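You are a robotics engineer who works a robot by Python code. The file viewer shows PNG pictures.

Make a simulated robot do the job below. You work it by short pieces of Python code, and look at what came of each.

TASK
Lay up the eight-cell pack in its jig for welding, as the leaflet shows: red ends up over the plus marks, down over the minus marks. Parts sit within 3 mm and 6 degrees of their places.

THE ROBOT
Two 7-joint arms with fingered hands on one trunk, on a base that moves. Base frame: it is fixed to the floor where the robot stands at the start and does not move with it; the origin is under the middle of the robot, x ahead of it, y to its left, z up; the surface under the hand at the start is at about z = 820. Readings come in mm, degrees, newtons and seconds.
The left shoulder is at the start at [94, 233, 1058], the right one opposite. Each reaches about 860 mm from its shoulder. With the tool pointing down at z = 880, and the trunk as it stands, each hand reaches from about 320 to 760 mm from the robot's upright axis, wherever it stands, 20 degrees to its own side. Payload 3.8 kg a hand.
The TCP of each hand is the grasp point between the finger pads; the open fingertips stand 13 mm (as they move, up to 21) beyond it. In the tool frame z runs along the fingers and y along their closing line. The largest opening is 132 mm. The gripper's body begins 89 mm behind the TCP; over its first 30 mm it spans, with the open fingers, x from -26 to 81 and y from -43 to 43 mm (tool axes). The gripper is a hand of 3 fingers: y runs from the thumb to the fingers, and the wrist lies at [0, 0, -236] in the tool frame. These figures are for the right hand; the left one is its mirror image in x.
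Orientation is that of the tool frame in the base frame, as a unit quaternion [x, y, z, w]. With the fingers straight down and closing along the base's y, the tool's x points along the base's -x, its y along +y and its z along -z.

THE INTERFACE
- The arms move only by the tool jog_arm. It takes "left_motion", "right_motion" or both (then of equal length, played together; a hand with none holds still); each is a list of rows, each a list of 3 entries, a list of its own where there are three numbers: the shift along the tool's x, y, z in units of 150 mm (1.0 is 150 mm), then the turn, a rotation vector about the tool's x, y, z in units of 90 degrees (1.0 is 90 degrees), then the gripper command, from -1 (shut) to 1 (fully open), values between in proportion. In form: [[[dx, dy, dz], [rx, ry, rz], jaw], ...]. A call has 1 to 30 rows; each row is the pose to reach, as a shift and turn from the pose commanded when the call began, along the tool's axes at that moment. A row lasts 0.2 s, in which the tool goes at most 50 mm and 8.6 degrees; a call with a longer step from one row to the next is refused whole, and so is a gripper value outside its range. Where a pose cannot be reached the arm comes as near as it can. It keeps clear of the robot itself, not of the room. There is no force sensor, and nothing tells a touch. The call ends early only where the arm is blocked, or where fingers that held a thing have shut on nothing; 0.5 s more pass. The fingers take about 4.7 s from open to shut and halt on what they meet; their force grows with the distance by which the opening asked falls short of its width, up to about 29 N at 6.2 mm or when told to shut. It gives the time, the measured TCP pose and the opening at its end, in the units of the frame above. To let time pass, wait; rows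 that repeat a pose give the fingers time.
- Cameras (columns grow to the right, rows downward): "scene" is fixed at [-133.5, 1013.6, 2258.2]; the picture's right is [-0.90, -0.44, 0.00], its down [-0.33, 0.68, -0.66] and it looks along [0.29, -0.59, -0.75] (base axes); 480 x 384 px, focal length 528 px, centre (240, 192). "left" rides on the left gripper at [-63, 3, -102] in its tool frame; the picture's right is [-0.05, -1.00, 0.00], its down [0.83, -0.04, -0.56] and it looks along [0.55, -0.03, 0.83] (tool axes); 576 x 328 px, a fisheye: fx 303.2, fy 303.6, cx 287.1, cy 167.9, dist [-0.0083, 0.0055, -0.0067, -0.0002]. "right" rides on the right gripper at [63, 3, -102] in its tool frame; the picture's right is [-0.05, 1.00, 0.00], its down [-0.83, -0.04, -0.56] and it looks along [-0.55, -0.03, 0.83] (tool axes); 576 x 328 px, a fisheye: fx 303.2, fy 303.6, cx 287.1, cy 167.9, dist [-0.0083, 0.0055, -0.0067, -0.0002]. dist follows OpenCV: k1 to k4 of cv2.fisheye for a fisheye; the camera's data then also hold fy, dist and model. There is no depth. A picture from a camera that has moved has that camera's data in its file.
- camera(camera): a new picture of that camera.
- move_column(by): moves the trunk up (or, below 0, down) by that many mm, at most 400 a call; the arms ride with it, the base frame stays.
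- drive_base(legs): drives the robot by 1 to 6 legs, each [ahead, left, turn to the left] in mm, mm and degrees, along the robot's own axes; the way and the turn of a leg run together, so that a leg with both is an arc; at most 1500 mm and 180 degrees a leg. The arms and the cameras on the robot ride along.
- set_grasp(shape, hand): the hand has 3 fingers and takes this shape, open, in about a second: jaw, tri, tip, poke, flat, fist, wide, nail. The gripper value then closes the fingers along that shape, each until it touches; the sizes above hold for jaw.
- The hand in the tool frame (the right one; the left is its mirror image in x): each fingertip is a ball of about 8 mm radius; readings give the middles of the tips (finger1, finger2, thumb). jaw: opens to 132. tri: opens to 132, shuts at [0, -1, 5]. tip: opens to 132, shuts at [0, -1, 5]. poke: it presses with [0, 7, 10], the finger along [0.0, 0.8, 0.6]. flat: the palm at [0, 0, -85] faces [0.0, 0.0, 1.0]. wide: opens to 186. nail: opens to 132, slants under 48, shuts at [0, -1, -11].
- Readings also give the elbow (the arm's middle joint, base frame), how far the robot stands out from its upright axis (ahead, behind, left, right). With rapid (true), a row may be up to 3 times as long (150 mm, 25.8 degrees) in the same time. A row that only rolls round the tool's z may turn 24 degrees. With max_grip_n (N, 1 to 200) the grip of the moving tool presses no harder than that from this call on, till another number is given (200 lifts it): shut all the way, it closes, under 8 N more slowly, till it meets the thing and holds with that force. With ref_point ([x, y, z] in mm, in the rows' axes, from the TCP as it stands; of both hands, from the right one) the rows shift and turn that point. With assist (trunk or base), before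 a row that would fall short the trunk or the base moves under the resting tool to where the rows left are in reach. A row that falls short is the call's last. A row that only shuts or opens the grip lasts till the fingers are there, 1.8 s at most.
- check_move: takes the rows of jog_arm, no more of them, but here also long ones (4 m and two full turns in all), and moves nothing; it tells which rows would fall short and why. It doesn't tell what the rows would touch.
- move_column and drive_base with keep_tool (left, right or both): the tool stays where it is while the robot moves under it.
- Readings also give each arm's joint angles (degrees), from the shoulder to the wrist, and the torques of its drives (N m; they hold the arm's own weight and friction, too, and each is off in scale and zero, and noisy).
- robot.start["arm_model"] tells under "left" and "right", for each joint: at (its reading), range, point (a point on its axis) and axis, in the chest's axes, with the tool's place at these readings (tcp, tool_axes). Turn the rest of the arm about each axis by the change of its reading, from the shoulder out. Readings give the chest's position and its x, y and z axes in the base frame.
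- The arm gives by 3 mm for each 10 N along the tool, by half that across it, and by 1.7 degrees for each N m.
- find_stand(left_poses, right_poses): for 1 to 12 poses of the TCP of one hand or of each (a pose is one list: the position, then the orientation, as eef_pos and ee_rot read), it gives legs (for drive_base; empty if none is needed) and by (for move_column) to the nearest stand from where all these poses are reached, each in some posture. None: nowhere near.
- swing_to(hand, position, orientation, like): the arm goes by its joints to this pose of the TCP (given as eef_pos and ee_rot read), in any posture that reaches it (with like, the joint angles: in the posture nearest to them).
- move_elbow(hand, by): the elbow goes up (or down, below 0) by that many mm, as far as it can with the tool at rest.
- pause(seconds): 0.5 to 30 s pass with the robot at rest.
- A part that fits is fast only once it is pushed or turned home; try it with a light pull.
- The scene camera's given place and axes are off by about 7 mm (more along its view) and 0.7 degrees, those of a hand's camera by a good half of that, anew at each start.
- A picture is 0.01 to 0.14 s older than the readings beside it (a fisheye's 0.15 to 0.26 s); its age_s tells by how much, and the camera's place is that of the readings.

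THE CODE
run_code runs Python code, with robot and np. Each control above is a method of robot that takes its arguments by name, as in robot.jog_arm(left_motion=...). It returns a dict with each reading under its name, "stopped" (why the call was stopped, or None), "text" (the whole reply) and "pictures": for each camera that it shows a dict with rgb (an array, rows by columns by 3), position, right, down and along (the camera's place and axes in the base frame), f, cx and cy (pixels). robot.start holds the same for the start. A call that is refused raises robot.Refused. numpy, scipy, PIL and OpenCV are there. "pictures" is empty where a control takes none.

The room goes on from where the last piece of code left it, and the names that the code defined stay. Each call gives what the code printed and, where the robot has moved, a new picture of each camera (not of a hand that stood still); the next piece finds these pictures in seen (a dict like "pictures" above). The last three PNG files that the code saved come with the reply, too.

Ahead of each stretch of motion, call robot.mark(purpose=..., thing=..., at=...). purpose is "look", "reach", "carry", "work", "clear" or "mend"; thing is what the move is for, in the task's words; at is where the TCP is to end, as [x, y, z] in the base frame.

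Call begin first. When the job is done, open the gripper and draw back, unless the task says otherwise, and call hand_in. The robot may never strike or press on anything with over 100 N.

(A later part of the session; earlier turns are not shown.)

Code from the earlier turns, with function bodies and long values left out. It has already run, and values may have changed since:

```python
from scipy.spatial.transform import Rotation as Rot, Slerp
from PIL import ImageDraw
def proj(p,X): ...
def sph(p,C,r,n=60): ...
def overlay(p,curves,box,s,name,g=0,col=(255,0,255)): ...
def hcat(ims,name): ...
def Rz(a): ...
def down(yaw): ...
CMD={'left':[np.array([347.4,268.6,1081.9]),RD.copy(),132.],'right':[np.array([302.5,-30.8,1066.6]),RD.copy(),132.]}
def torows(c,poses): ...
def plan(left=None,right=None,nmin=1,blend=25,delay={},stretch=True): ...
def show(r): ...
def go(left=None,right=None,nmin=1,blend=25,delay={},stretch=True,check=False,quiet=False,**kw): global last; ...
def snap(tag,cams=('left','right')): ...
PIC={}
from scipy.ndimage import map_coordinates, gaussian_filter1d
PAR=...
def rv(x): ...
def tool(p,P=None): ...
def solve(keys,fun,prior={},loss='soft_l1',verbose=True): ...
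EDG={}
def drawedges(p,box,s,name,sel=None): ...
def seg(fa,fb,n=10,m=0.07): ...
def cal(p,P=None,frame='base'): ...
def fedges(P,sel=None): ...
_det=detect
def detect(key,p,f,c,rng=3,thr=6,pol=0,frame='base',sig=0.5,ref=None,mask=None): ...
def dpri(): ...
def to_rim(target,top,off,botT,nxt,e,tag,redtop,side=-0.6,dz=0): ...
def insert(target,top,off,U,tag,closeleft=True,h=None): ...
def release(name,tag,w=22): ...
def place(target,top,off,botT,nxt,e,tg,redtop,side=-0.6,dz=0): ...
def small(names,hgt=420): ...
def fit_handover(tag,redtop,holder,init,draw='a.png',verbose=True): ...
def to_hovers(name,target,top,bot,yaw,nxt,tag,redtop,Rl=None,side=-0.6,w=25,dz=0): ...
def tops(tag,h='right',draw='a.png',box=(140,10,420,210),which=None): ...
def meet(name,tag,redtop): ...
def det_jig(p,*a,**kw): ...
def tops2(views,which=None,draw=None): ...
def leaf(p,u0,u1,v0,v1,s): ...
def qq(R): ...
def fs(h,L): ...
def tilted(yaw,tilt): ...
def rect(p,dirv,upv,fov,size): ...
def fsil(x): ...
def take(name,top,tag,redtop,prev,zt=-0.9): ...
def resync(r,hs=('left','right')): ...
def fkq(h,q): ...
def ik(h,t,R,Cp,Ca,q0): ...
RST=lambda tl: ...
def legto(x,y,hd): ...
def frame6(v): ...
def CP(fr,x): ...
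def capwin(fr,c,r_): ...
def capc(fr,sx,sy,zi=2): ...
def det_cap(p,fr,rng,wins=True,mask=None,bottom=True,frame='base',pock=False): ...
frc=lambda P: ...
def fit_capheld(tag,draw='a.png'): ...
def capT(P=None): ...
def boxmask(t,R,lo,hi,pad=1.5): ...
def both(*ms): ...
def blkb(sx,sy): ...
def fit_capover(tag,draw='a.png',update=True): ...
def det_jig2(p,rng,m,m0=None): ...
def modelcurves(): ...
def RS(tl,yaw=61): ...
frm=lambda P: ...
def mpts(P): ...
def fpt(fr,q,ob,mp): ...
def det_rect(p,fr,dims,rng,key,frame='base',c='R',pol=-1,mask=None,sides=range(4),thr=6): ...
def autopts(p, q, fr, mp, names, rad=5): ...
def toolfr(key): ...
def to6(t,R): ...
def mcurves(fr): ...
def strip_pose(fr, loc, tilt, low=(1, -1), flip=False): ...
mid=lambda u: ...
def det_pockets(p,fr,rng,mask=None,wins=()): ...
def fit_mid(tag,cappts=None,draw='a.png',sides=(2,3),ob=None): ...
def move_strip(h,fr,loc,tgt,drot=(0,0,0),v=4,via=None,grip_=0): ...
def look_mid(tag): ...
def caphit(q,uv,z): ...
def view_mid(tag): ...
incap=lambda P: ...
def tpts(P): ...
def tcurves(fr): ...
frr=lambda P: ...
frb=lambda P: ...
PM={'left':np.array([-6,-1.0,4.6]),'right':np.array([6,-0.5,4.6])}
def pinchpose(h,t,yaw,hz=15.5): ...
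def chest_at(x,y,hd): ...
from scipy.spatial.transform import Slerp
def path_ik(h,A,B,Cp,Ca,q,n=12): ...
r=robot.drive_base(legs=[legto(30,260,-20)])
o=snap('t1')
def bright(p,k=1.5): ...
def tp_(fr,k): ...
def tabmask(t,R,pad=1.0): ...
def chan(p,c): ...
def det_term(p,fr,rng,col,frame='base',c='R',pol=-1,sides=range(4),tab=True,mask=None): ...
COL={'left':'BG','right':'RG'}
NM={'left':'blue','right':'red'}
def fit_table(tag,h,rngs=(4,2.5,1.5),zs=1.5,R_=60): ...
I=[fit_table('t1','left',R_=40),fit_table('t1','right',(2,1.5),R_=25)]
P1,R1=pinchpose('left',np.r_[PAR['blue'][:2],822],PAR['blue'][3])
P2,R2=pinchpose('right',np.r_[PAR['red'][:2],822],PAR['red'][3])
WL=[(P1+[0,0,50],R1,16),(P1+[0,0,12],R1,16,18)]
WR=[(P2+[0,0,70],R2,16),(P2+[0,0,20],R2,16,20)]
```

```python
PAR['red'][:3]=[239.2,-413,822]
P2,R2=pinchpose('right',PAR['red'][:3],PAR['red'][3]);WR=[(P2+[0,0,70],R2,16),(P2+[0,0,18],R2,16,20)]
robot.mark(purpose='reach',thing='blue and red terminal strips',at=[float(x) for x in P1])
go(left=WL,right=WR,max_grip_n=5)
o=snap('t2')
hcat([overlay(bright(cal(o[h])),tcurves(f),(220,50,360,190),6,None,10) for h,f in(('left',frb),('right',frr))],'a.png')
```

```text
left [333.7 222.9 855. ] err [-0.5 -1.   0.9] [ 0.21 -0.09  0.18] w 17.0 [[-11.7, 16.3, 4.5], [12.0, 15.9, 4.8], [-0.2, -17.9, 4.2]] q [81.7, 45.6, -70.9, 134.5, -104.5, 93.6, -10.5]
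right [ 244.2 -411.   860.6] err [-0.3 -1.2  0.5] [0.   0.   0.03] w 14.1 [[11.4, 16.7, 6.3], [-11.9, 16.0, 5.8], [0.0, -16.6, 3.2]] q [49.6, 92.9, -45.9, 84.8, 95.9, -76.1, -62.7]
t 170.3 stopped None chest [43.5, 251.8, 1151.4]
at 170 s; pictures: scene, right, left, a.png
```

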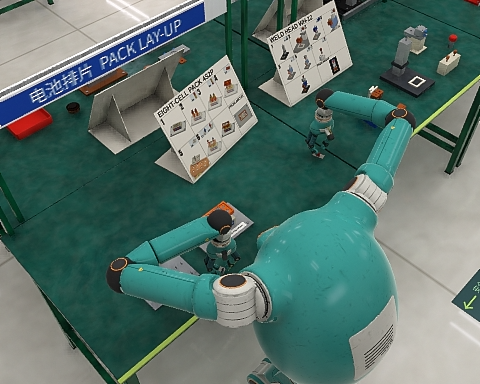

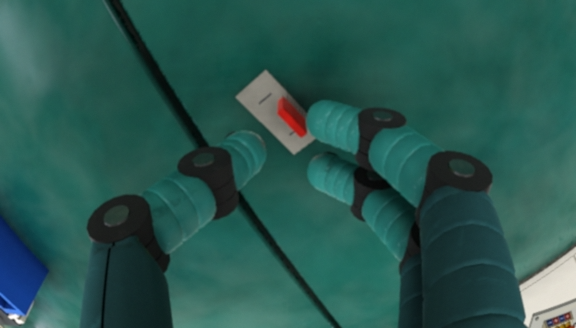

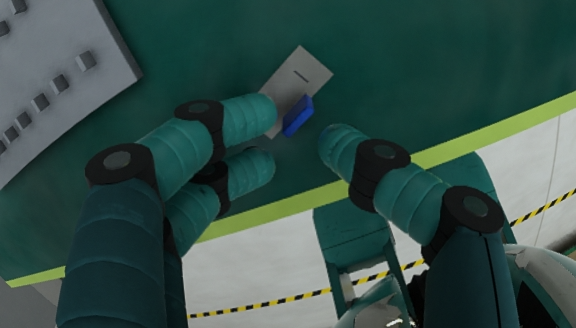

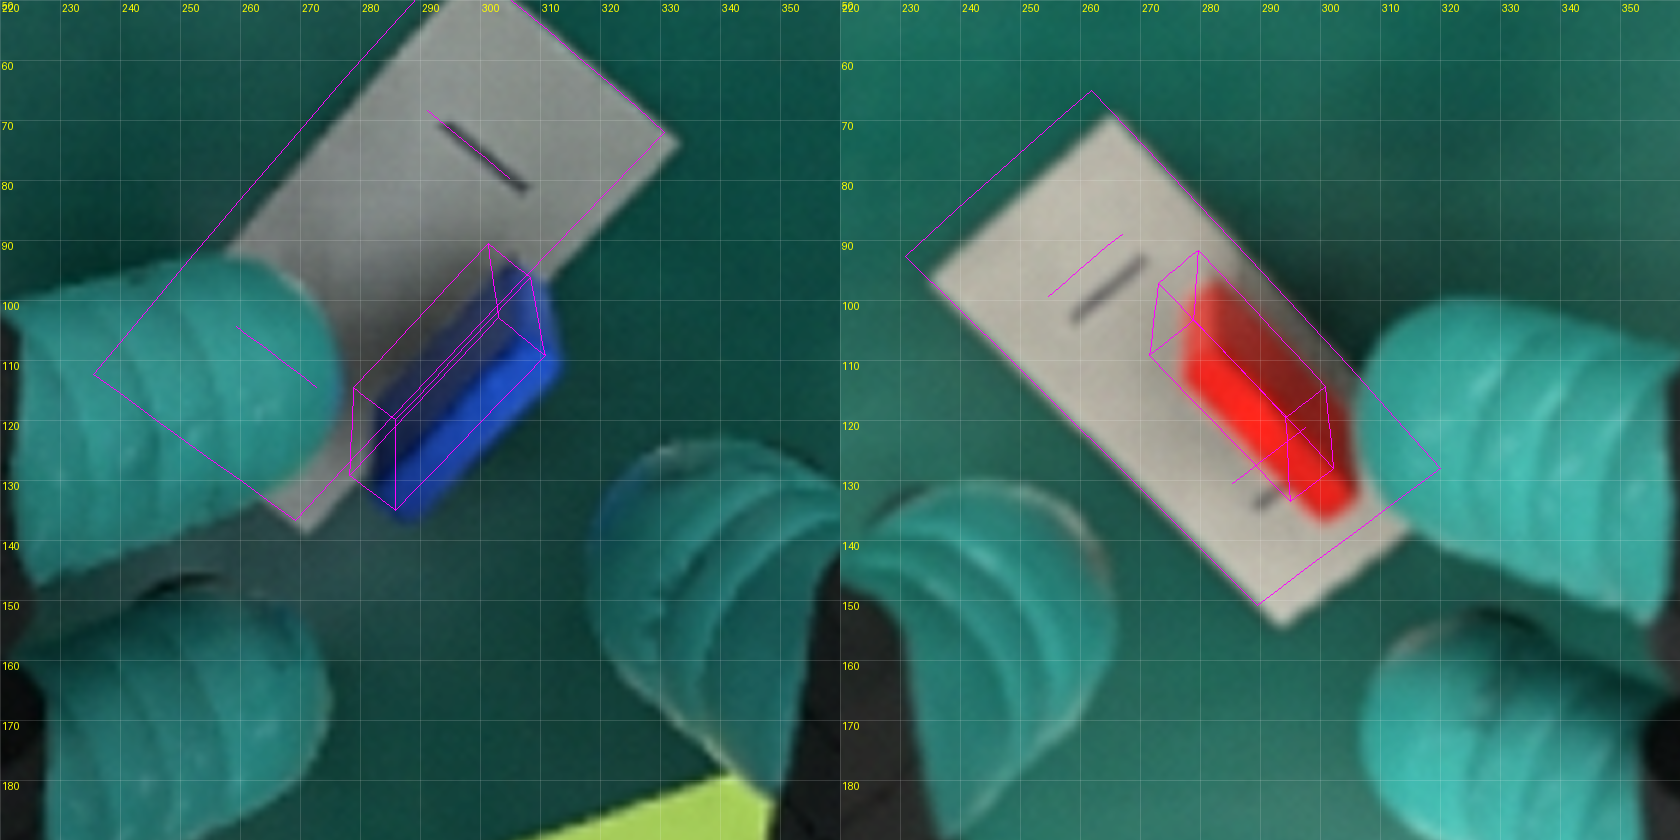

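```python
I=[fit_table('t2','left',(5,3,1.5),R_=70),fit_table('t2','right',(8,4,1.5),R_=70)]
# refine the tab's size from the three close views
EDG.clear();PAR['b1']=np.array([344.42,219.58,821.5,95.66,0,0]);f_b1=lambda P:frame6(P['b1'])
for it in range(2):
    det_term(PIC['t1']['left'],f_b1,1.5,'BG');det_term(o['left'],frb,1.5,'BG');det_term(o['right'],frr,1.5,'RG')
    pr={k:(np.r_[PAR[k][:2],822,PAR[k][3],0,0],np.array([10,10,1.5,10,.3,.3])) for k in('b1','blue','red')};pr['tdm']=(np.array([21.6,10.1,6.9,2,7.5,5.3,20]),np.array([.03,.3,.5,.3,.5,.7,.7]))
    s=solve(['b1','blue','red','tdm'],fedges,pr,verbose=it==1)
EDG.clear();I=[]
for h,f in(('left',frb),('right',frr)):
    fit_table('t2',h,(1.5,),R_=70)
    p=o[h];t,R=tool(p);q=bright(cal(p));I.append(overlay(q,tcurves(f)+[sph(q,t+R@np.array(c),8) for c in p['read'][h+'_fingertips']],(210,40,370,200),5.5,None))
hcat(I,'a.png'); print(PAR['tipd'])
for t in PIC:
    for h in('left','right'):
        if h in PIC[t] and PIC[t][h]['read'][h+'_grip_width']<8: print(t,h,PIC[t][h]['read'][h+'_fingertips'])
```

```text
blue [3.4301e+02 2.1920e+02 8.2229e+02 9.5750e+01 9.0000e-02 4.0000e-02] rms 0.45 n 79 pinch mid in strip [-0.66  5.88 27.88] tips [[5.5, -11.3, 28.0], [23.9, 3.7, 27.7], [-6.5, 22.8, 28.2]]
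red [ 2.4156e+02 -4.1270e+02  8.2343e+02 -3.8100e+00 -4.5000e-01 -2.0000e-02] rms 0.43 n 96 pinch mid in strip [-2.34  5.18 32.69] tips [[4.1, 22.0, 31.1], [21.9, 7.0, 31.5], [-7.6, -11.2, 34.0]]
b1 [ 3.4448e+02  2.1958e+02  8.2154e+02  9.5620e+01 -1.0000e-02 -1.0000e-02] +- [0.25 0.13 0.73 0.36 0.28 0.28]
blue [ 3.4314e+02  2.1919e+02  8.2254e+02  9.5600e+01  8.0000e-02 -8.0000e-02] +- [0.12 0.09 0.43 0.29 0.26 0.27]
red [ 2.4151e+02 -4.1268e+02  8.2361e+02 -3.8700e+00 -1.0000e-01 -0.0000e+00] +- [0.11 0.13 0.37 0.24 0.27 0.24]
tdm [21.6  10.11  6.99  1.72  7.65  4.93 20.04] +- [0.03 0.04 0.08 0.08 0.08 0.35 0.3 ]
blue [ 3.4314e+02  2.1919e+02  8.2254e+02  9.5600e+01  8.0000e-02 -8.0000e-02] rms 0.21 n 79 pinch mid in strip [-0.67  5.94 27.65] tips [[5.6, -11.2, 27.7], [23.9, 3.8, 27.5], [-6.6, 22.8, 28.0]]
red [ 2.4151e+02 -4.1268e+02  8.2361e+02 -3.8700e+00 -1.0000e-01 -0.0000e+00] rms 0.23 n 99 pinch mid in strip [-2.32  5.35 32.47] tips [[4.1, 22.2, 30.8], [22.0, 7.2, 31.3], [-7.6, -11.0, 33.8]]
[-0.46676215  7.6602809  -0.94632705  0.59868695]
c5c right [[12.3, 10.0, 4.6], [-12.7, 14.3, 6.2], [0.4, -13.0, 3.9]]
c6c right [[12.4, 9.1, 4.5], [-12.0, 14.1, 5.1], [-0.5, -13.3, 4.4]]
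c6d right [[11.3, 10.3, 4.8], [-12.0, 14.1, 5.1], [-0.5, -12.9, 3.9]]
c6e right [[11.3, 10.3, 4.8], [-12.0, 14.1, 5.1], [-0.5, -12.9, 3.9]]
c6f right [[11.3, 10.3, 4.8], [-12.0, 14.1, 5.1], [-0.5, -12.9, 3.9]]
c7c1 right [[11.9, 12.9, 6.0], [-11.9, 10.2, 6.7], [-0.2, -13.9, 5.1]]
c7c right [[11.9, 12.9, 6.0], [-12.3, 10.0, 5.7], [-0.7, -12.4, 4.7]]
c7d right [[11.9, 12.9, 6.0], [-12.3, 10.0, 5.7], [-0.7, -12.4, 4.7]]
c7e right [[11.9, 12.9, 6.0], [-12.3, 10.0, 5.7], [-0.7, -12.4, 4.7]]
c7f right [[11.9, 12.9, 6.0], [-12.3, 10.0, 5.7], [-0.7, -12.4, 4.7]]
m3 left [[-12.1, 5.9, 5.1], [12.5, 7.1, 5.2], [-0.7, -7.0, 2.7]]
m4 left [[-12.6, 4.3, 3.8], [12.4, 5.0, 4.9], [0.0, -5.8, 3.6]]
m5 left [[-12.6, 4.3, 3.8], [12.4, 5.0, 4.9], [0.0, -5.8, 3.6]]
m6 left [[-12.6, 4.3, 3.8], [12.4, 5.0, 4.9], [0.0, -5.8, 3.6]]
m7 left [[-12.6, 4.3, 3.8], [12.4, 5.0, 4.9], [0.0, -5.8, 3.6]]
m8 left [[-12.6, 4.3, 3.8], [11.4, 4.9, 4.7], [0.0, -5.8, 3.6]]
m9 left [[-12.4, 5.1, 4.7], [11.4, 4.9, 4.7], [0.0, -5.8, 3.6]]
m10 left [[-12.4, 5.1, 4.7], [11.4, 4.9, 4.7], [0.0, -5.8, 3.6]]
at 170 s; pictures: a.png
```

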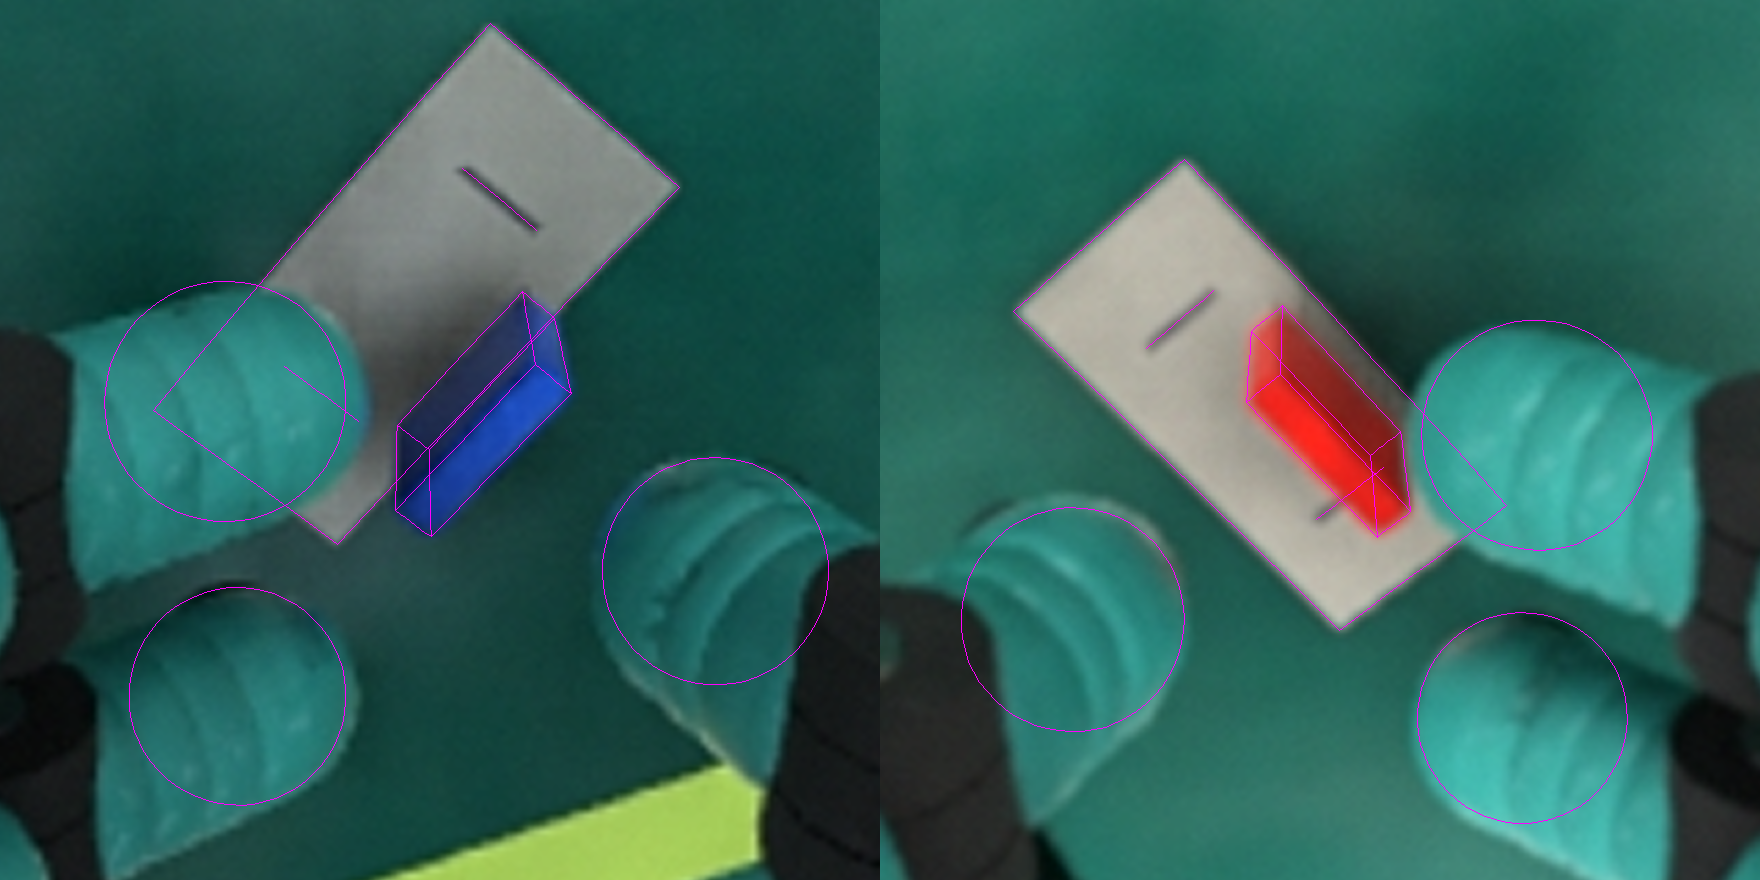

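```python
def pinchpose(h,t,yaw,hz=15.0):
    R=down(yaw-140 if h=='left' else yaw-40);return t+Rz(yaw)@[0,PAR['tdm'][2],hz]-R@PM[h],R
W={}
for h in('left','right'):
    k=NM[h];P_,R_=pinchpose(h,PAR[k][:3],PAR[k][3]);t,R=tool(o[h]);W[h]=[(CMD[h][0]+P_-t,R_,16,10)];print(h,(P_-t).round(1))
go(**W,nmin=2)
o=snap('t3');hcat([fit_table('t3',h,(4,2.5,1.5),R_=75) for h in('left','right')],'a.png')
```

```text
left [ -1.2   0.5 -12.6]
right [  2.3   1.3 -17.5]
left [333.5 225.2 841.8] err [0.6 0.8 0.3] [0.26 0.02 0.09] w 17.0 [[-11.7, 16.3, 4.5], [12.0, 15.9, 4.8], [-0.2, -17.9, 4.2]] q [80.1, 45.5, -72.2, 134.2, -106.9, 93.0, -9.2]
right [ 245.2 -410.2  844.9] err [-1.6 -1.7  2.3] [ 0.11 -0.04 -0.03] w 14.1 [[11.4, 16.7, 6.3], [-11.9, 16.0, 5.8], [0.0, -16.6, 3.2]] q [48.8, 91.3, -46.5, 84.3, 94.7, -74.7, -60.7]
t 171.0 stopped None chest [43.6, 251.8, 1151.3]
blue [ 3.4234e+02  2.1869e+02  8.2097e+02  9.5790e+01  1.0000e-01 -1.1000e-01] rms 0.24 n 83 pinch mid in strip [ 1.8   5.58 15.9 ] tips [[8.5, -11.4, 16.0], [26.5, 4.1, 15.7], [-4.6, 22.3, 16.3]]
red [ 2.4147e+02 -4.1201e+02  8.2203e+02 -4.5400e+00 -8.0000e-02 -1.0000e-02] rms 0.42 n 95 pinch mid in strip [-0.59  6.69 17.  ] tips [[6.1, 23.4, 15.3], [23.7, 8.1, 15.8], [-6.2, -9.6, 18.4]]
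at 171 s; pictures: scene, right, left, a.png
```

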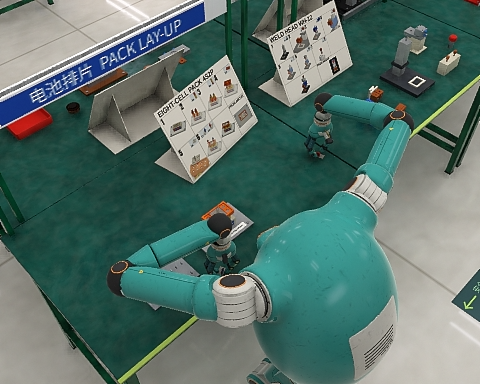

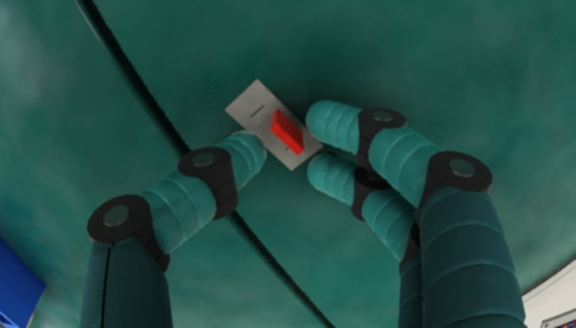

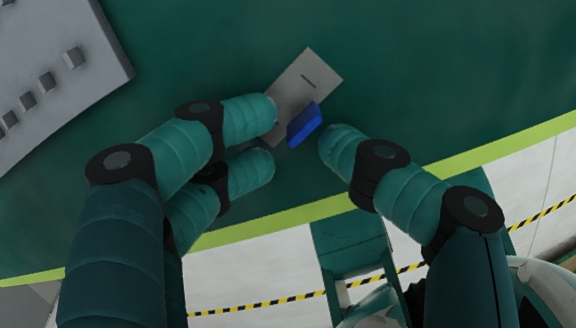

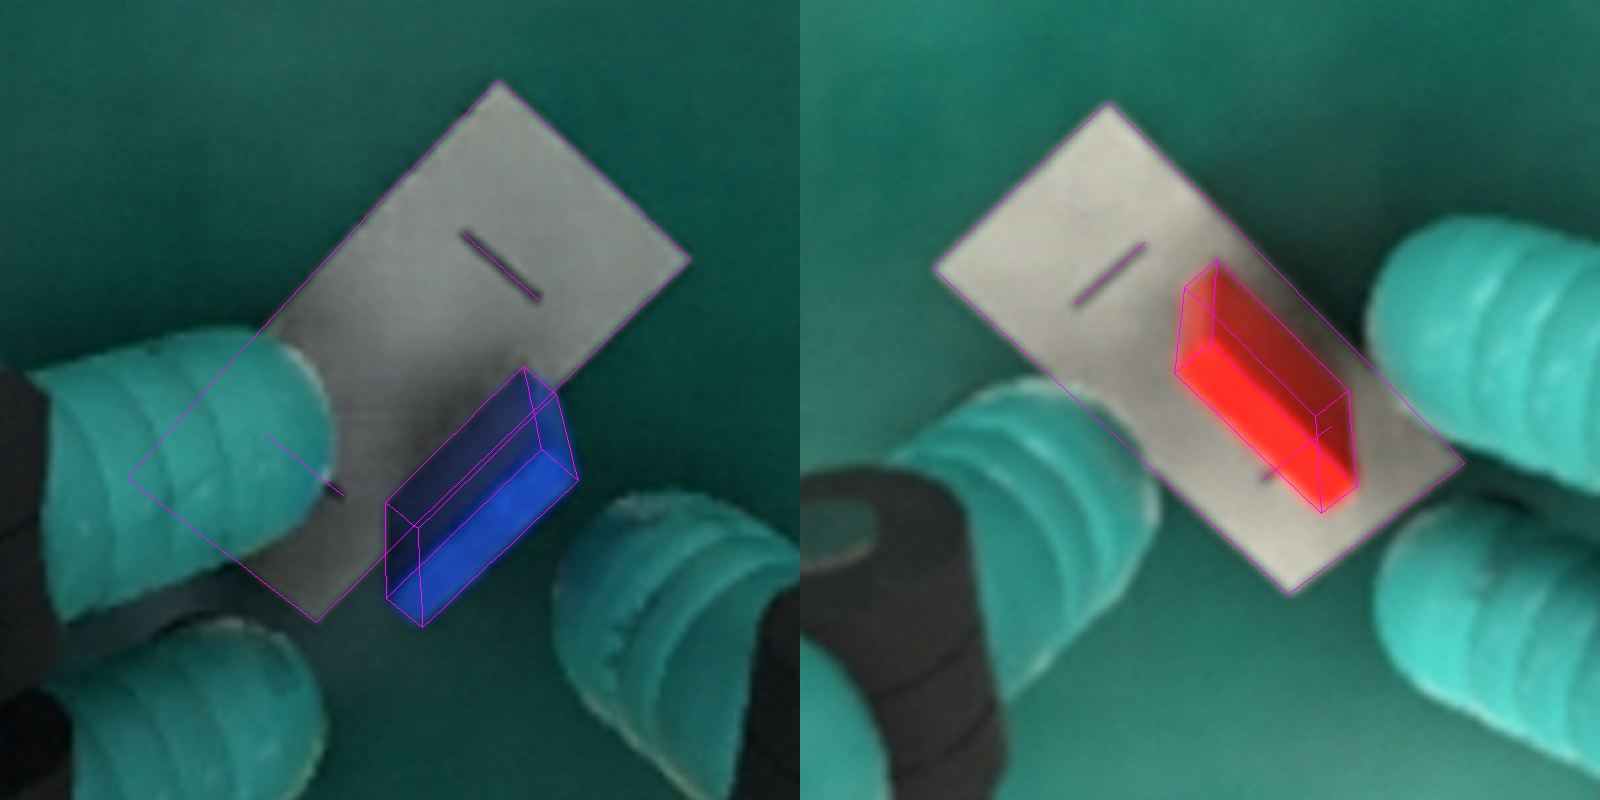

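```python
tg={'left':CMD['left'][0]+Rz(95.7)@[-1.0,0.8,-1.0],'right':CMD['right'][0]+[0.3,0.1,-2.2]}
r=robot.jog_arm(**{h+'_motion':torows(CMD[h],[(tg[h],CMD[h][1],16),(tg[h],CMD[h][1],0)]) for h in tg},max_grip_n=5);last=r
for h in tg:CMD[h]=[tg[h],CMD[h][1],0]
show(r)
o=snap('t4')
hcat([overlay(bright(cal(o[h])),tcurves(f),(215,35,365,185),6,None,10) for h,f in(('left',frb),('right',frr))],'a.png')
```

```text
left [331.4 223.2 841.1] err [-0.8 -0.2  0.6] [ 0.15  0.06 -0.01] w 0.1 [[-11.7, 7.7, 5.5], [12.2, 5.0, 4.5], [0.4, -7.4, 3.1]] q [80.2, 45.2, -72.2, 134.1, -107.0, 93.0, -9.1]
right [ 246.9 -408.5  841.8] err [-0.2 -0.1  1.4] [ 0.11 -0.04 -0.03] w 0.0 [[12.2, 6.7, 4.8], [-12.1, 3.0, 4.0], [-0.1, -7.4, 2.9]] q [48.8, 91.0, -46.5, 84.2, 94.4, -74.5, -60.5]
t 172.5 stopped None chest [43.6, 251.8, 1151.3]
at 172 s; pictures: scene, right, left, a.png
```

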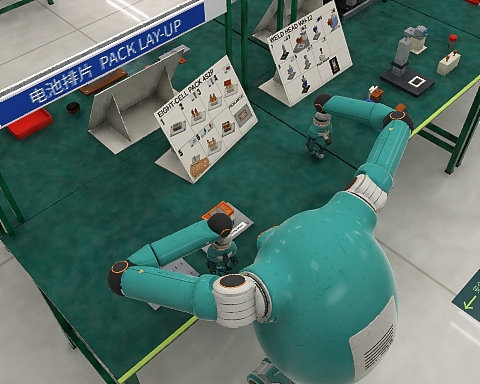

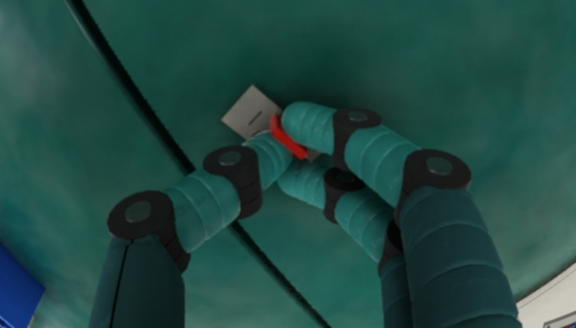

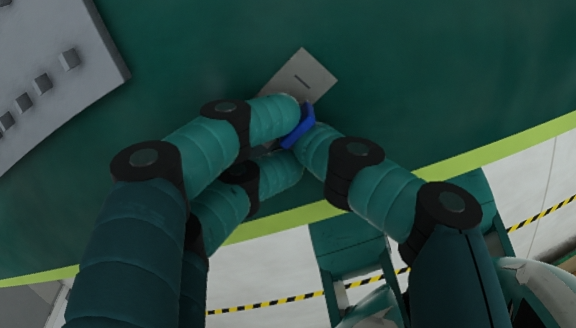

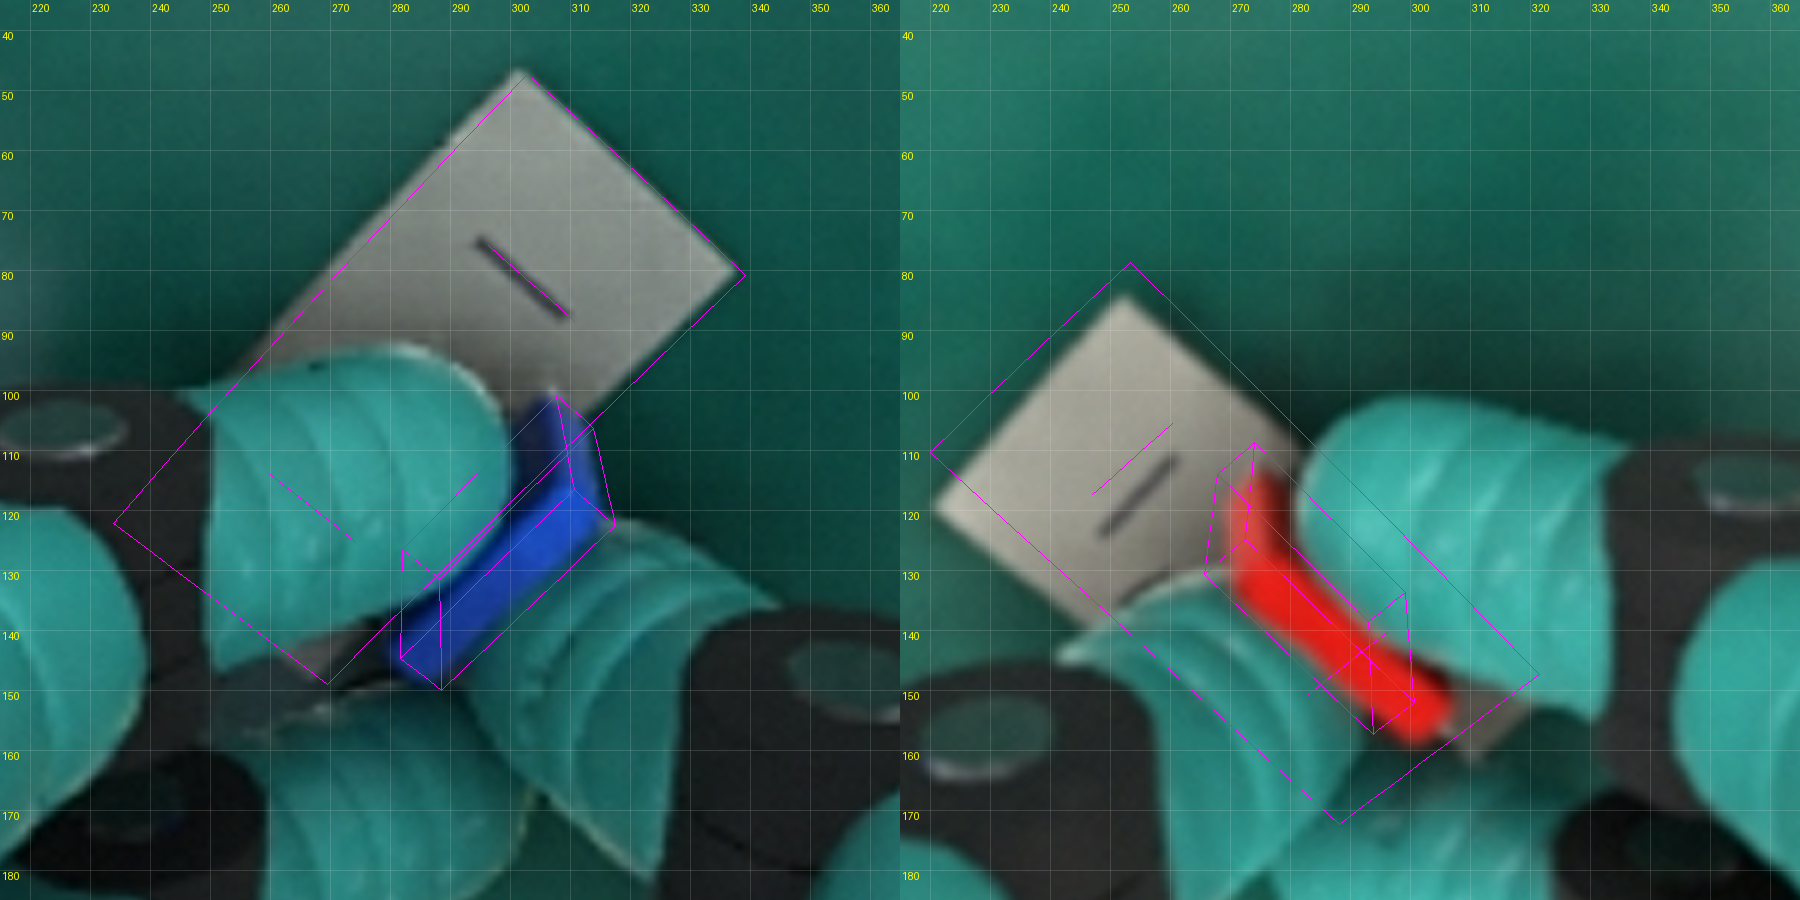

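```python
HK={'left':'blueh','right':'redh'};FH={h:toolfr(HK[h]) for h in HK}
for h in HK:
    t,R=tool(o[h]);ts,Rs=frame6(PAR[NM[h]]);PAR[HK[h]]=to6(R.T@(ts-t),R.T@Rs)
def slotc(p,q,fr,k='s-'):
    t,R=fr(PAR);c=np.array(tpts(PAR)[k],float);I=chan(p,'L')
    for it in range(3):
        X,Y=np.meshgrid(np.arange(-2.2,2.21,.2)+c[0],np.arange(-5.6,5.61,.2)+c[1]);uv=proj(q,t+np.stack([X,Y,0*X],-1)@R.T);a=map_coordinates(I,[uv[...,1],uv[...,0]],order=1)
        u=np.linspace(0,1,a.shape[1]);bg=a[:,:2].mean(1)[:,None]*(1-u)+a[:,-2:].mean(1)[:,None]*u;d=1-a/bg;w=np.maximum(d-0.35*d.max(),0);c[:2]=[(w*X).sum()/w.sum(),(w*Y).sum()/w.sum()]
    return proj(q,t+R@c)
def det_tab(p,fr,rng,h,frame='tool'):
    kk=(p['tag'],h,'tab');ref=CP(fr,[0,7,12.5]);s_='+' if h=='left' else '-'
    for nm,a,b,n,m in(('y','t-'+s_,'t+'+s_,10,.12),('x','t++','t+-',3,.3),('v','b-'+s_,'t-'+s_,6,.15)):
        _det(kk+(nm,),p,seg(tp_(fr,a),tp_(fr,b),n,m),COL[h],rng,4,-1,frame,0.7,ref,None)
        if kk+(nm,) in EDG:EDG[kk+(nm,)]['c']=COL[h]
def fit_held(tag,h,ob=None,rngs=(4,2.5,1.5),c='R',sig=(2,2,.7,4,3,3),box=None):
    p=PIC[tag][h];qt=cal(p,None,'tool');fr=FH[h];k=HK[h];EDG.clear();pr={k:(PAR[k].copy(),np.array(sig,float))}
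    if ob:solve([k],fpt(fr,qt,ob,tpts),pr,verbose=False)
    for i,rng in enumerate(rngs):
        det_term(p,fr,rng,COL[h],'tool',c,tab=False);det_tab(p,fr,rng,h);f1=fpt(fr,qt,{'s-':slotc(p,qt,fr)},tpts) if i else (lambda P:np.zeros(0))
        s=solve([k],lambda P:np.r_[f1(P),fedges(P)],pr,verbose=False)
    sd=np.sqrt(np.diag(np.linalg.pinv(s.jac.T@s.jac)));ts,Rs=fr(PAR)
    print(k,PAR[k].round(2),'+-',sd.round(2),'rms',np.std(s.fun).round(2),len(s.fun),'pinch',((PM[h]-ts)@Rs).round(1));EDG.clear()
    return overlay(bright(qt),tcurves(fr),box or ((225,35,355,165) if h=='left' else (205,60,335,190)),6,None,10)
hcat([fit_held('t4','left'),fit_held('t4','right',{'c-+':(252,84),'c--':(220,119.5),'s-':(254.8,117.7)})],'a.png')
```

```text
blueh [ 1.1040e+01  4.6800e+00 -1.9550e+01  1.3984e+02 -1.0000e-01  1.9000e-01] +- [0.1  0.06 0.28 0.27 0.35 0.41] rms 0.29 61 pinch [ 0.2  7.6 14.9]
redh [ -0.79  -5.4  -16.6   43.36  -4.01  -2.16] +- [0.19 0.12 0.35 0.46 0.34 0.49] rms 0.64 55 pinch [-0.7  6.2 12.5]
at 172 s; pictures: a.png
```

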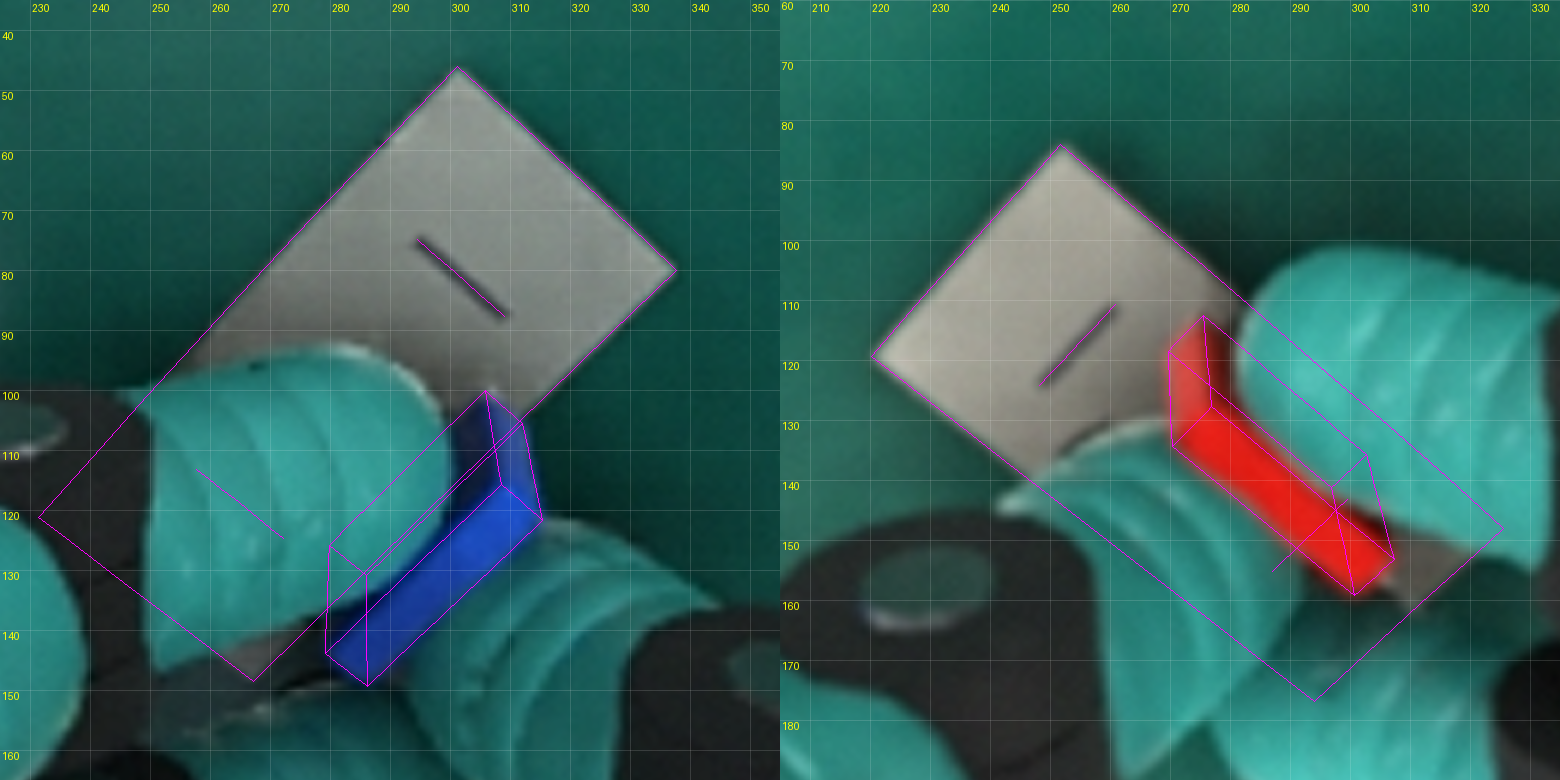

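```python
PAR['cap']=np.array([427.3,65.1,901.5,-20.6,0,0])
def term_pose(h,loc,rx,ry):
    tc2,Rc2=frc(PAR);ts,Rs=FH[h](PAR);R=Rc2@rv([rx,ry,0])@Rz(180 if h=='left' else 0)@Rs.T
    return tc2+Rc2@np.array(loc,float)-R@ts,R
YC=(PAR['pock'][1]+PAR['pock'][3])/2
P1,R1=term_pose('left',[-1.7,-YC+1.7,20],7,3.5);P2,R2=term_pose('right',[-20,-260,55],-7,-3.5)
cl,cr=CMD['left'],CMD['right']
Rm=Slerp([0,1],Rot.from_matrix([cl[1],R1]))(0.3).as_matrix()
WL=[(cl[0]+[0,0,16],cl[1],0,8),(np.r_[cl[0][:2]+[8,-20],975],Rm,0,32),(np.r_[P1[:2],975],R1,0,32),(P1,R1,0,12)]
WR=[(cr[0]+[0,0,16],cr[1],0,8),(cr[0]+[5,10,60],cr[1],0,25),(P2,R2,0,25)]
print(P1.round(),P2.round())
out,n=plan(WL,WR,1,15)
tc2,Rc2=frc(PAR)
for a,b in zip(out['left'],out['right']):print(((a[0]+a[1]@FH['left'](PAR)[0]-tc2)@Rc2).round(),b[0].round())
r=go(left=WL,right=WR,blend=15,check=True)
```

```text
[406.  25. 940.] [ 321. -168.  973.]
[-133.  115.  -73.] [ 247. -408.  847.]
[-132.  114.  -66.] [ 247. -408.  855.]
[-131.  113.  -51.] [ 248. -406.  867.]
[-128.  111.  -23.] [ 251. -401.  888.]
[-124.  108.    8.] [ 256. -386.  904.]
[-121.  105.   38.] [ 262. -366.  911.]
[-108.   91.   54.] [ 268. -345.  917.]
[-89.  70.  54.] [ 274. -324.  924.]
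[-70.  48.  54.] [ 281. -303.  931.]
[-51.  26.  55.] [ 287. -282.  937.]
[-32.   5.  55.] [ 293. -262.  944.]
[-15. -17.  55.] [ 300. -241.  950.]
[ -4. -29.  52.] [ 306. -220.  957.]
[ -2. -32.  41.] [ 312. -199.  963.]
[ -2. -32.  30.] [ 318. -179.  970.]
[ -2. -32.  20.] [ 321. -168.  973.]
16 rows: every row is in reach
left fingertips at the last pose, as now bent (base frame): [[414.0, 36.0, 937.0], [393.0, 25.0, 937.0], [408.0, 19.0, 937.0]]
right fingertips at the last pose, as now bent (base frame): [[322.0, -155.0, 968.0], [329.0, -178.0, 971.0], [315.0, -172.0, 970.0]]
at 172 s; pictures: scene
```

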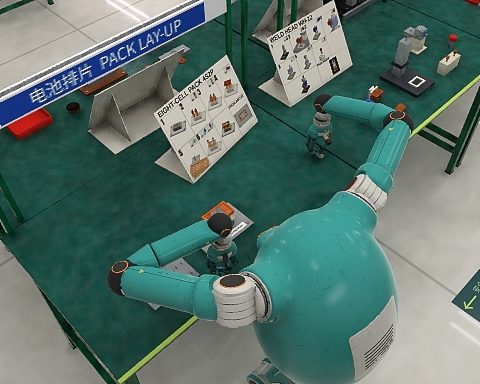

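```python
robot.mark(purpose='carry',thing='blue terminal strip',at=[float(x) for x in P1-[0,0,19]])
go(left=WL,right=WR,blend=15)
o=snap('t5')
def capcurves(rim=True):
    a,y1,y2,y3=PAR['pock'];z=PAR['cdim'][2];A,B=PAR['cdim'][:2];L=[[[A,B,z],[A,-B,z],[-A,-B,z],[-A,B,z],[A,B,z]]]
    for lo,hi in((-y1,-y3),(-y2,y2),(y3,y1)):L.append([[a,lo,z],[a,hi,z],[-a,hi,z],[-a,lo,z],[a,lo,z]])
    C=[CP(frc,np.concatenate([np.linspace(c[i],c[i+1],10) for i in range(len(c)-1)]))(PAR) for c in L]
    return C+[capwin(frc,c,r_)[0](PAR,None) for c in(1,4) for r_ in'fb']
hcat([overlay(bright(cal(o['left']),1.3),capcurves(),(130,0,380,200),4.2,None,10),fit_held('t5','right')],'a.png')
```

```text
left [404.7  24.7 940. ] err [-1.1 -0.1  0.2] [-0.14 -0.04  0.3 ] w 0.1 [[-11.7, 7.7, 5.5], [11.0, 3.2, 3.6], [-0.1, -6.1, 2.7]] q [109.0, 18.1, -75.3, 77.6, -84.7, 96.3, 33.0]
right [ 321.5 -168.9  972.6] err [ 0.2 -0.5 -0.6] [ 0.08 -0.12  0.2 ] w 0.0 [[12.2, 6.7, 4.8], [-12.1, 3.0, 4.0], [-0.1, -7.4, 2.9]] q [70.9, 80.7, -40.9, 121.0, 90.1, -98.0, 9.3]
t 176.2 stopped None chest [43.3, 251.9, 1151.6]
redh [ -0.75  -5.39 -16.39  44.03  -4.36  -2.33] +- [0.2  0.14 0.5  0.48 0.47 0.75] rms 0.29 52 pinch [-0.7  6.2 12.3]
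at 176 s; pictures: scene, right, left, a.png
```

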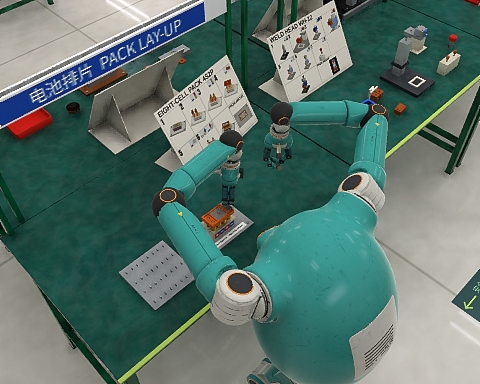

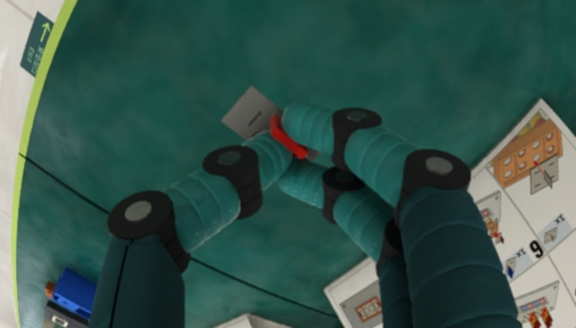

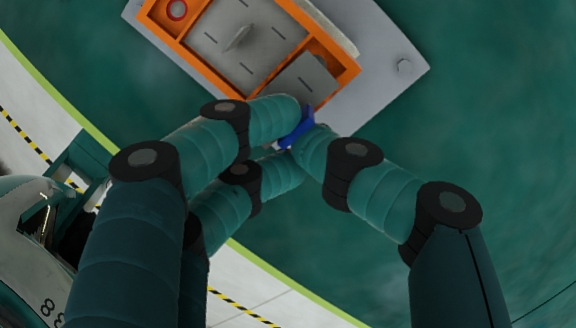

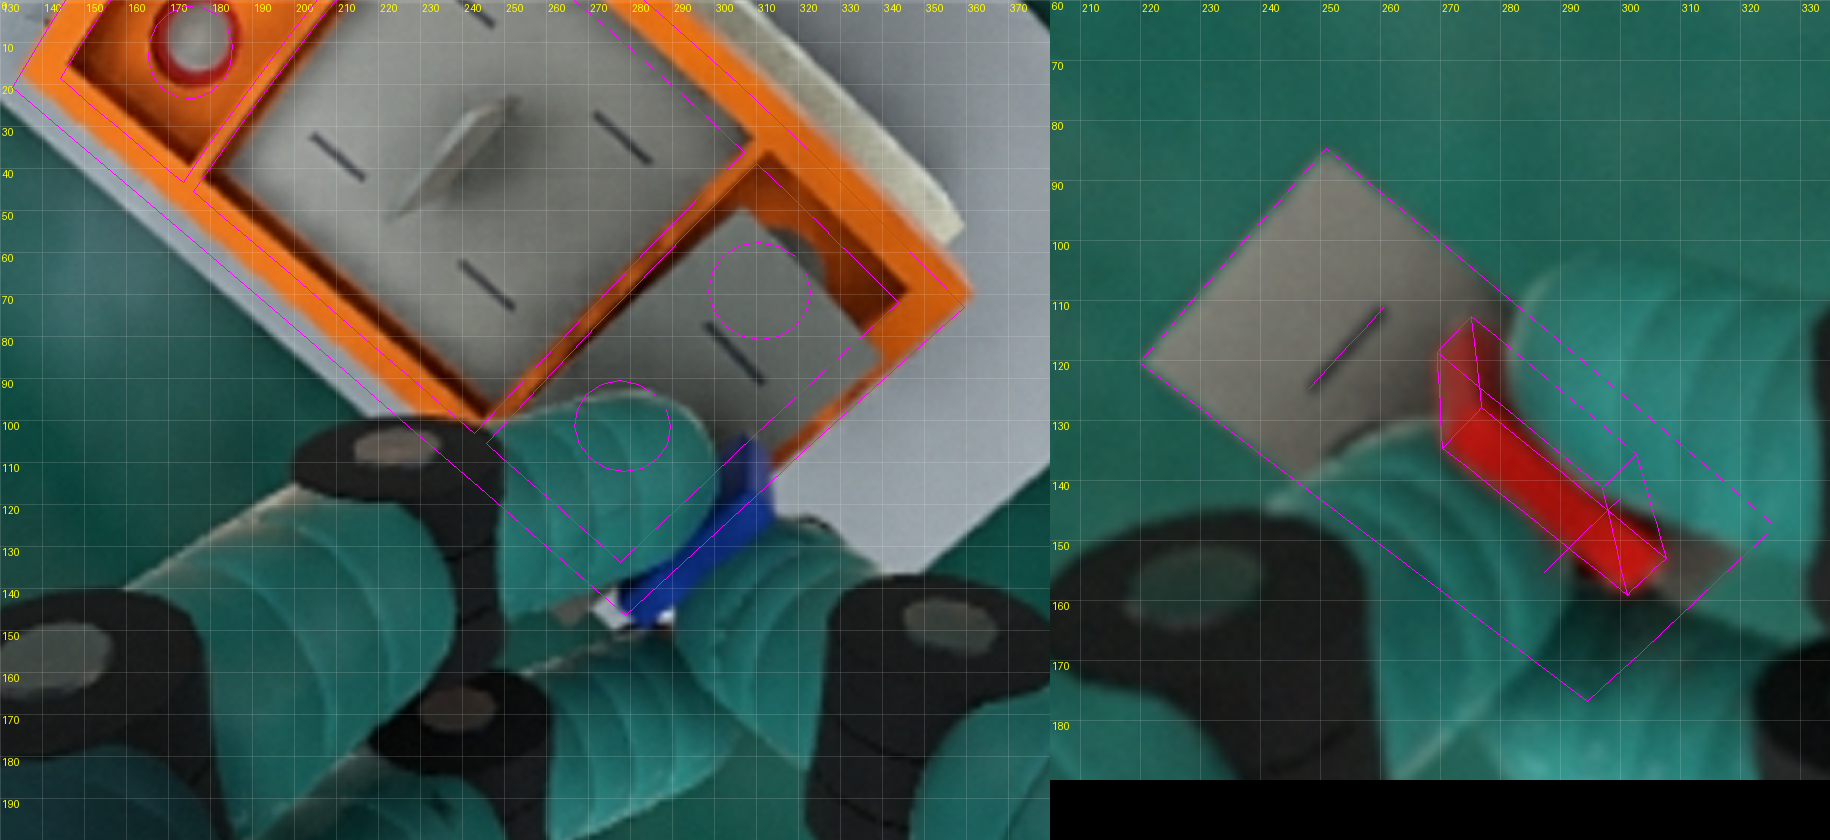

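```python
def fit_cap(p,masks,rngs=(5,3,1.5),wins=()):
    EDG.clear();pc={'cap':(np.r_[PAR['cap'][:4],0,0],np.array([4,4,3,1,.5,.5]))}
    for rng in rngs:
        tc2,Rc2=frc(PAR);m=both(boxmask(tc2,Rc2,[-7,-1,0],[7,1,19.5],1.0),*masks)
        det_pockets(p,frc,rng,m,wins);s=solve(['cap'],fedges,pc,verbose=False)
    return s
def fit_over(tag,h,ob=None,cappts=None,box=None,held_=True,s_=7,rngs=(5,3,1.5),hr=(4,2.5,1.5)):
    p=PIC[tag][h];q=cal(p);qt=cal(p,None,'tool')
    if held_:fit_held(tag,h,ob,hr,c='B',sig=(1.5,1.5,.35,3,3,3))
    t,R=tool(p);ts,Rs=FH[h](PAR);tw,Rw=t+R@ts,R@Rs;a,b=PAR['tdm'][:2]
    ms=[boxmask(tw,Rw,[-a,-b,-1],[a,b,0],1.2),tabmask(tw,Rw)]
    if cappts:solve(['cap'],lambda P:np.concatenate([(proj(q,CP(frc,x)(P))-uv)/.4 for x,uv in cappts]),{'cap':(np.r_[PAR['cap'][:4],0,0],np.array([4,4,2,1,.3,.3]))},verbose=False)
    if h=='right':tc2,Rc2=frc(PAR);ms.append(tabmask(tc2+Rc2@[0,-YC,1],Rc2@Rz(180)))
    s=fit_cap(p,ms,rngs,['1f'] if h=='left' else [])
    tc2,Rc2=frc(PAR);m_=tpts(PAR);cr={k_:((tw+Rw@m_[k_]-tc2)@Rc2) for k_ in m_ if k_[0]=='c'}
    loc=(tw-tc2)@Rc2;rot=np.degrees(Rot.from_matrix(Rc2.T@Rw@Rz(180 if h=='left' else 0)).as_rotvec());sd=np.sqrt(np.diag(np.linalg.pinv(s.jac.T@s.jac)))
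    print('cap',PAR['cap'].round(2).tolist(),'+-',sd.round(2),'rms',np.std(s.fun).round(2),len(s.fun));print('strip in cap',loc.round(2),'rot',rot.round(2),{k_:v.round(1).tolist() for k_,v in cr.items()})
    box=box or ((200,0,380,160) if h=='left' else (150,20,340,190))
    I=drawedges(p,box,s_,None);d=ImageDraw.Draw(I)
    for c in tcurves(FH[h]):d.line([tuple(x) for x in (proj(qt,c)-box[:2])*s_],fill=(255,255,0))
    I.save('a.png');EDG.clear();return loc,rot
loc,rot=fit_over('t5','left',ob={'c--':(305.7,49),'c-+':(340.3,85),'s-':(305,84.2)},cappts=[([26.73,-49.37,4.8],(361.5,70)),([21.97,-44.29,4.8],(346,69)),([-21.97,44.29,4.8],(145.8,15.3))])
```

```text
blueh [ 10.63   3.99 -19.47 136.28  -3.43   1.72] +- [0.09 0.08 0.3  0.4  0.46 0.64] rms 0.38 57 pinch [-0.4  7.7 14.4]
cap [429.21, 64.7, 901.5, -20.63, 0.18, -0.01] +- [0.07 0.05 0.19 0.1  0.27 0.39] rms 0.42 119
strip in cap [ -3.86 -33.46  20.39] rot [ 3.14  2.51 -3.33] {'c++': [-26.0, -42.3, 20.8], 'c+-': [-24.8, -22.1, 21.9], 'c-+': [17.1, -44.8, 18.9], 'c--': [18.3, -24.6, 20.0]}
at 176 s; pictures: a.png
```

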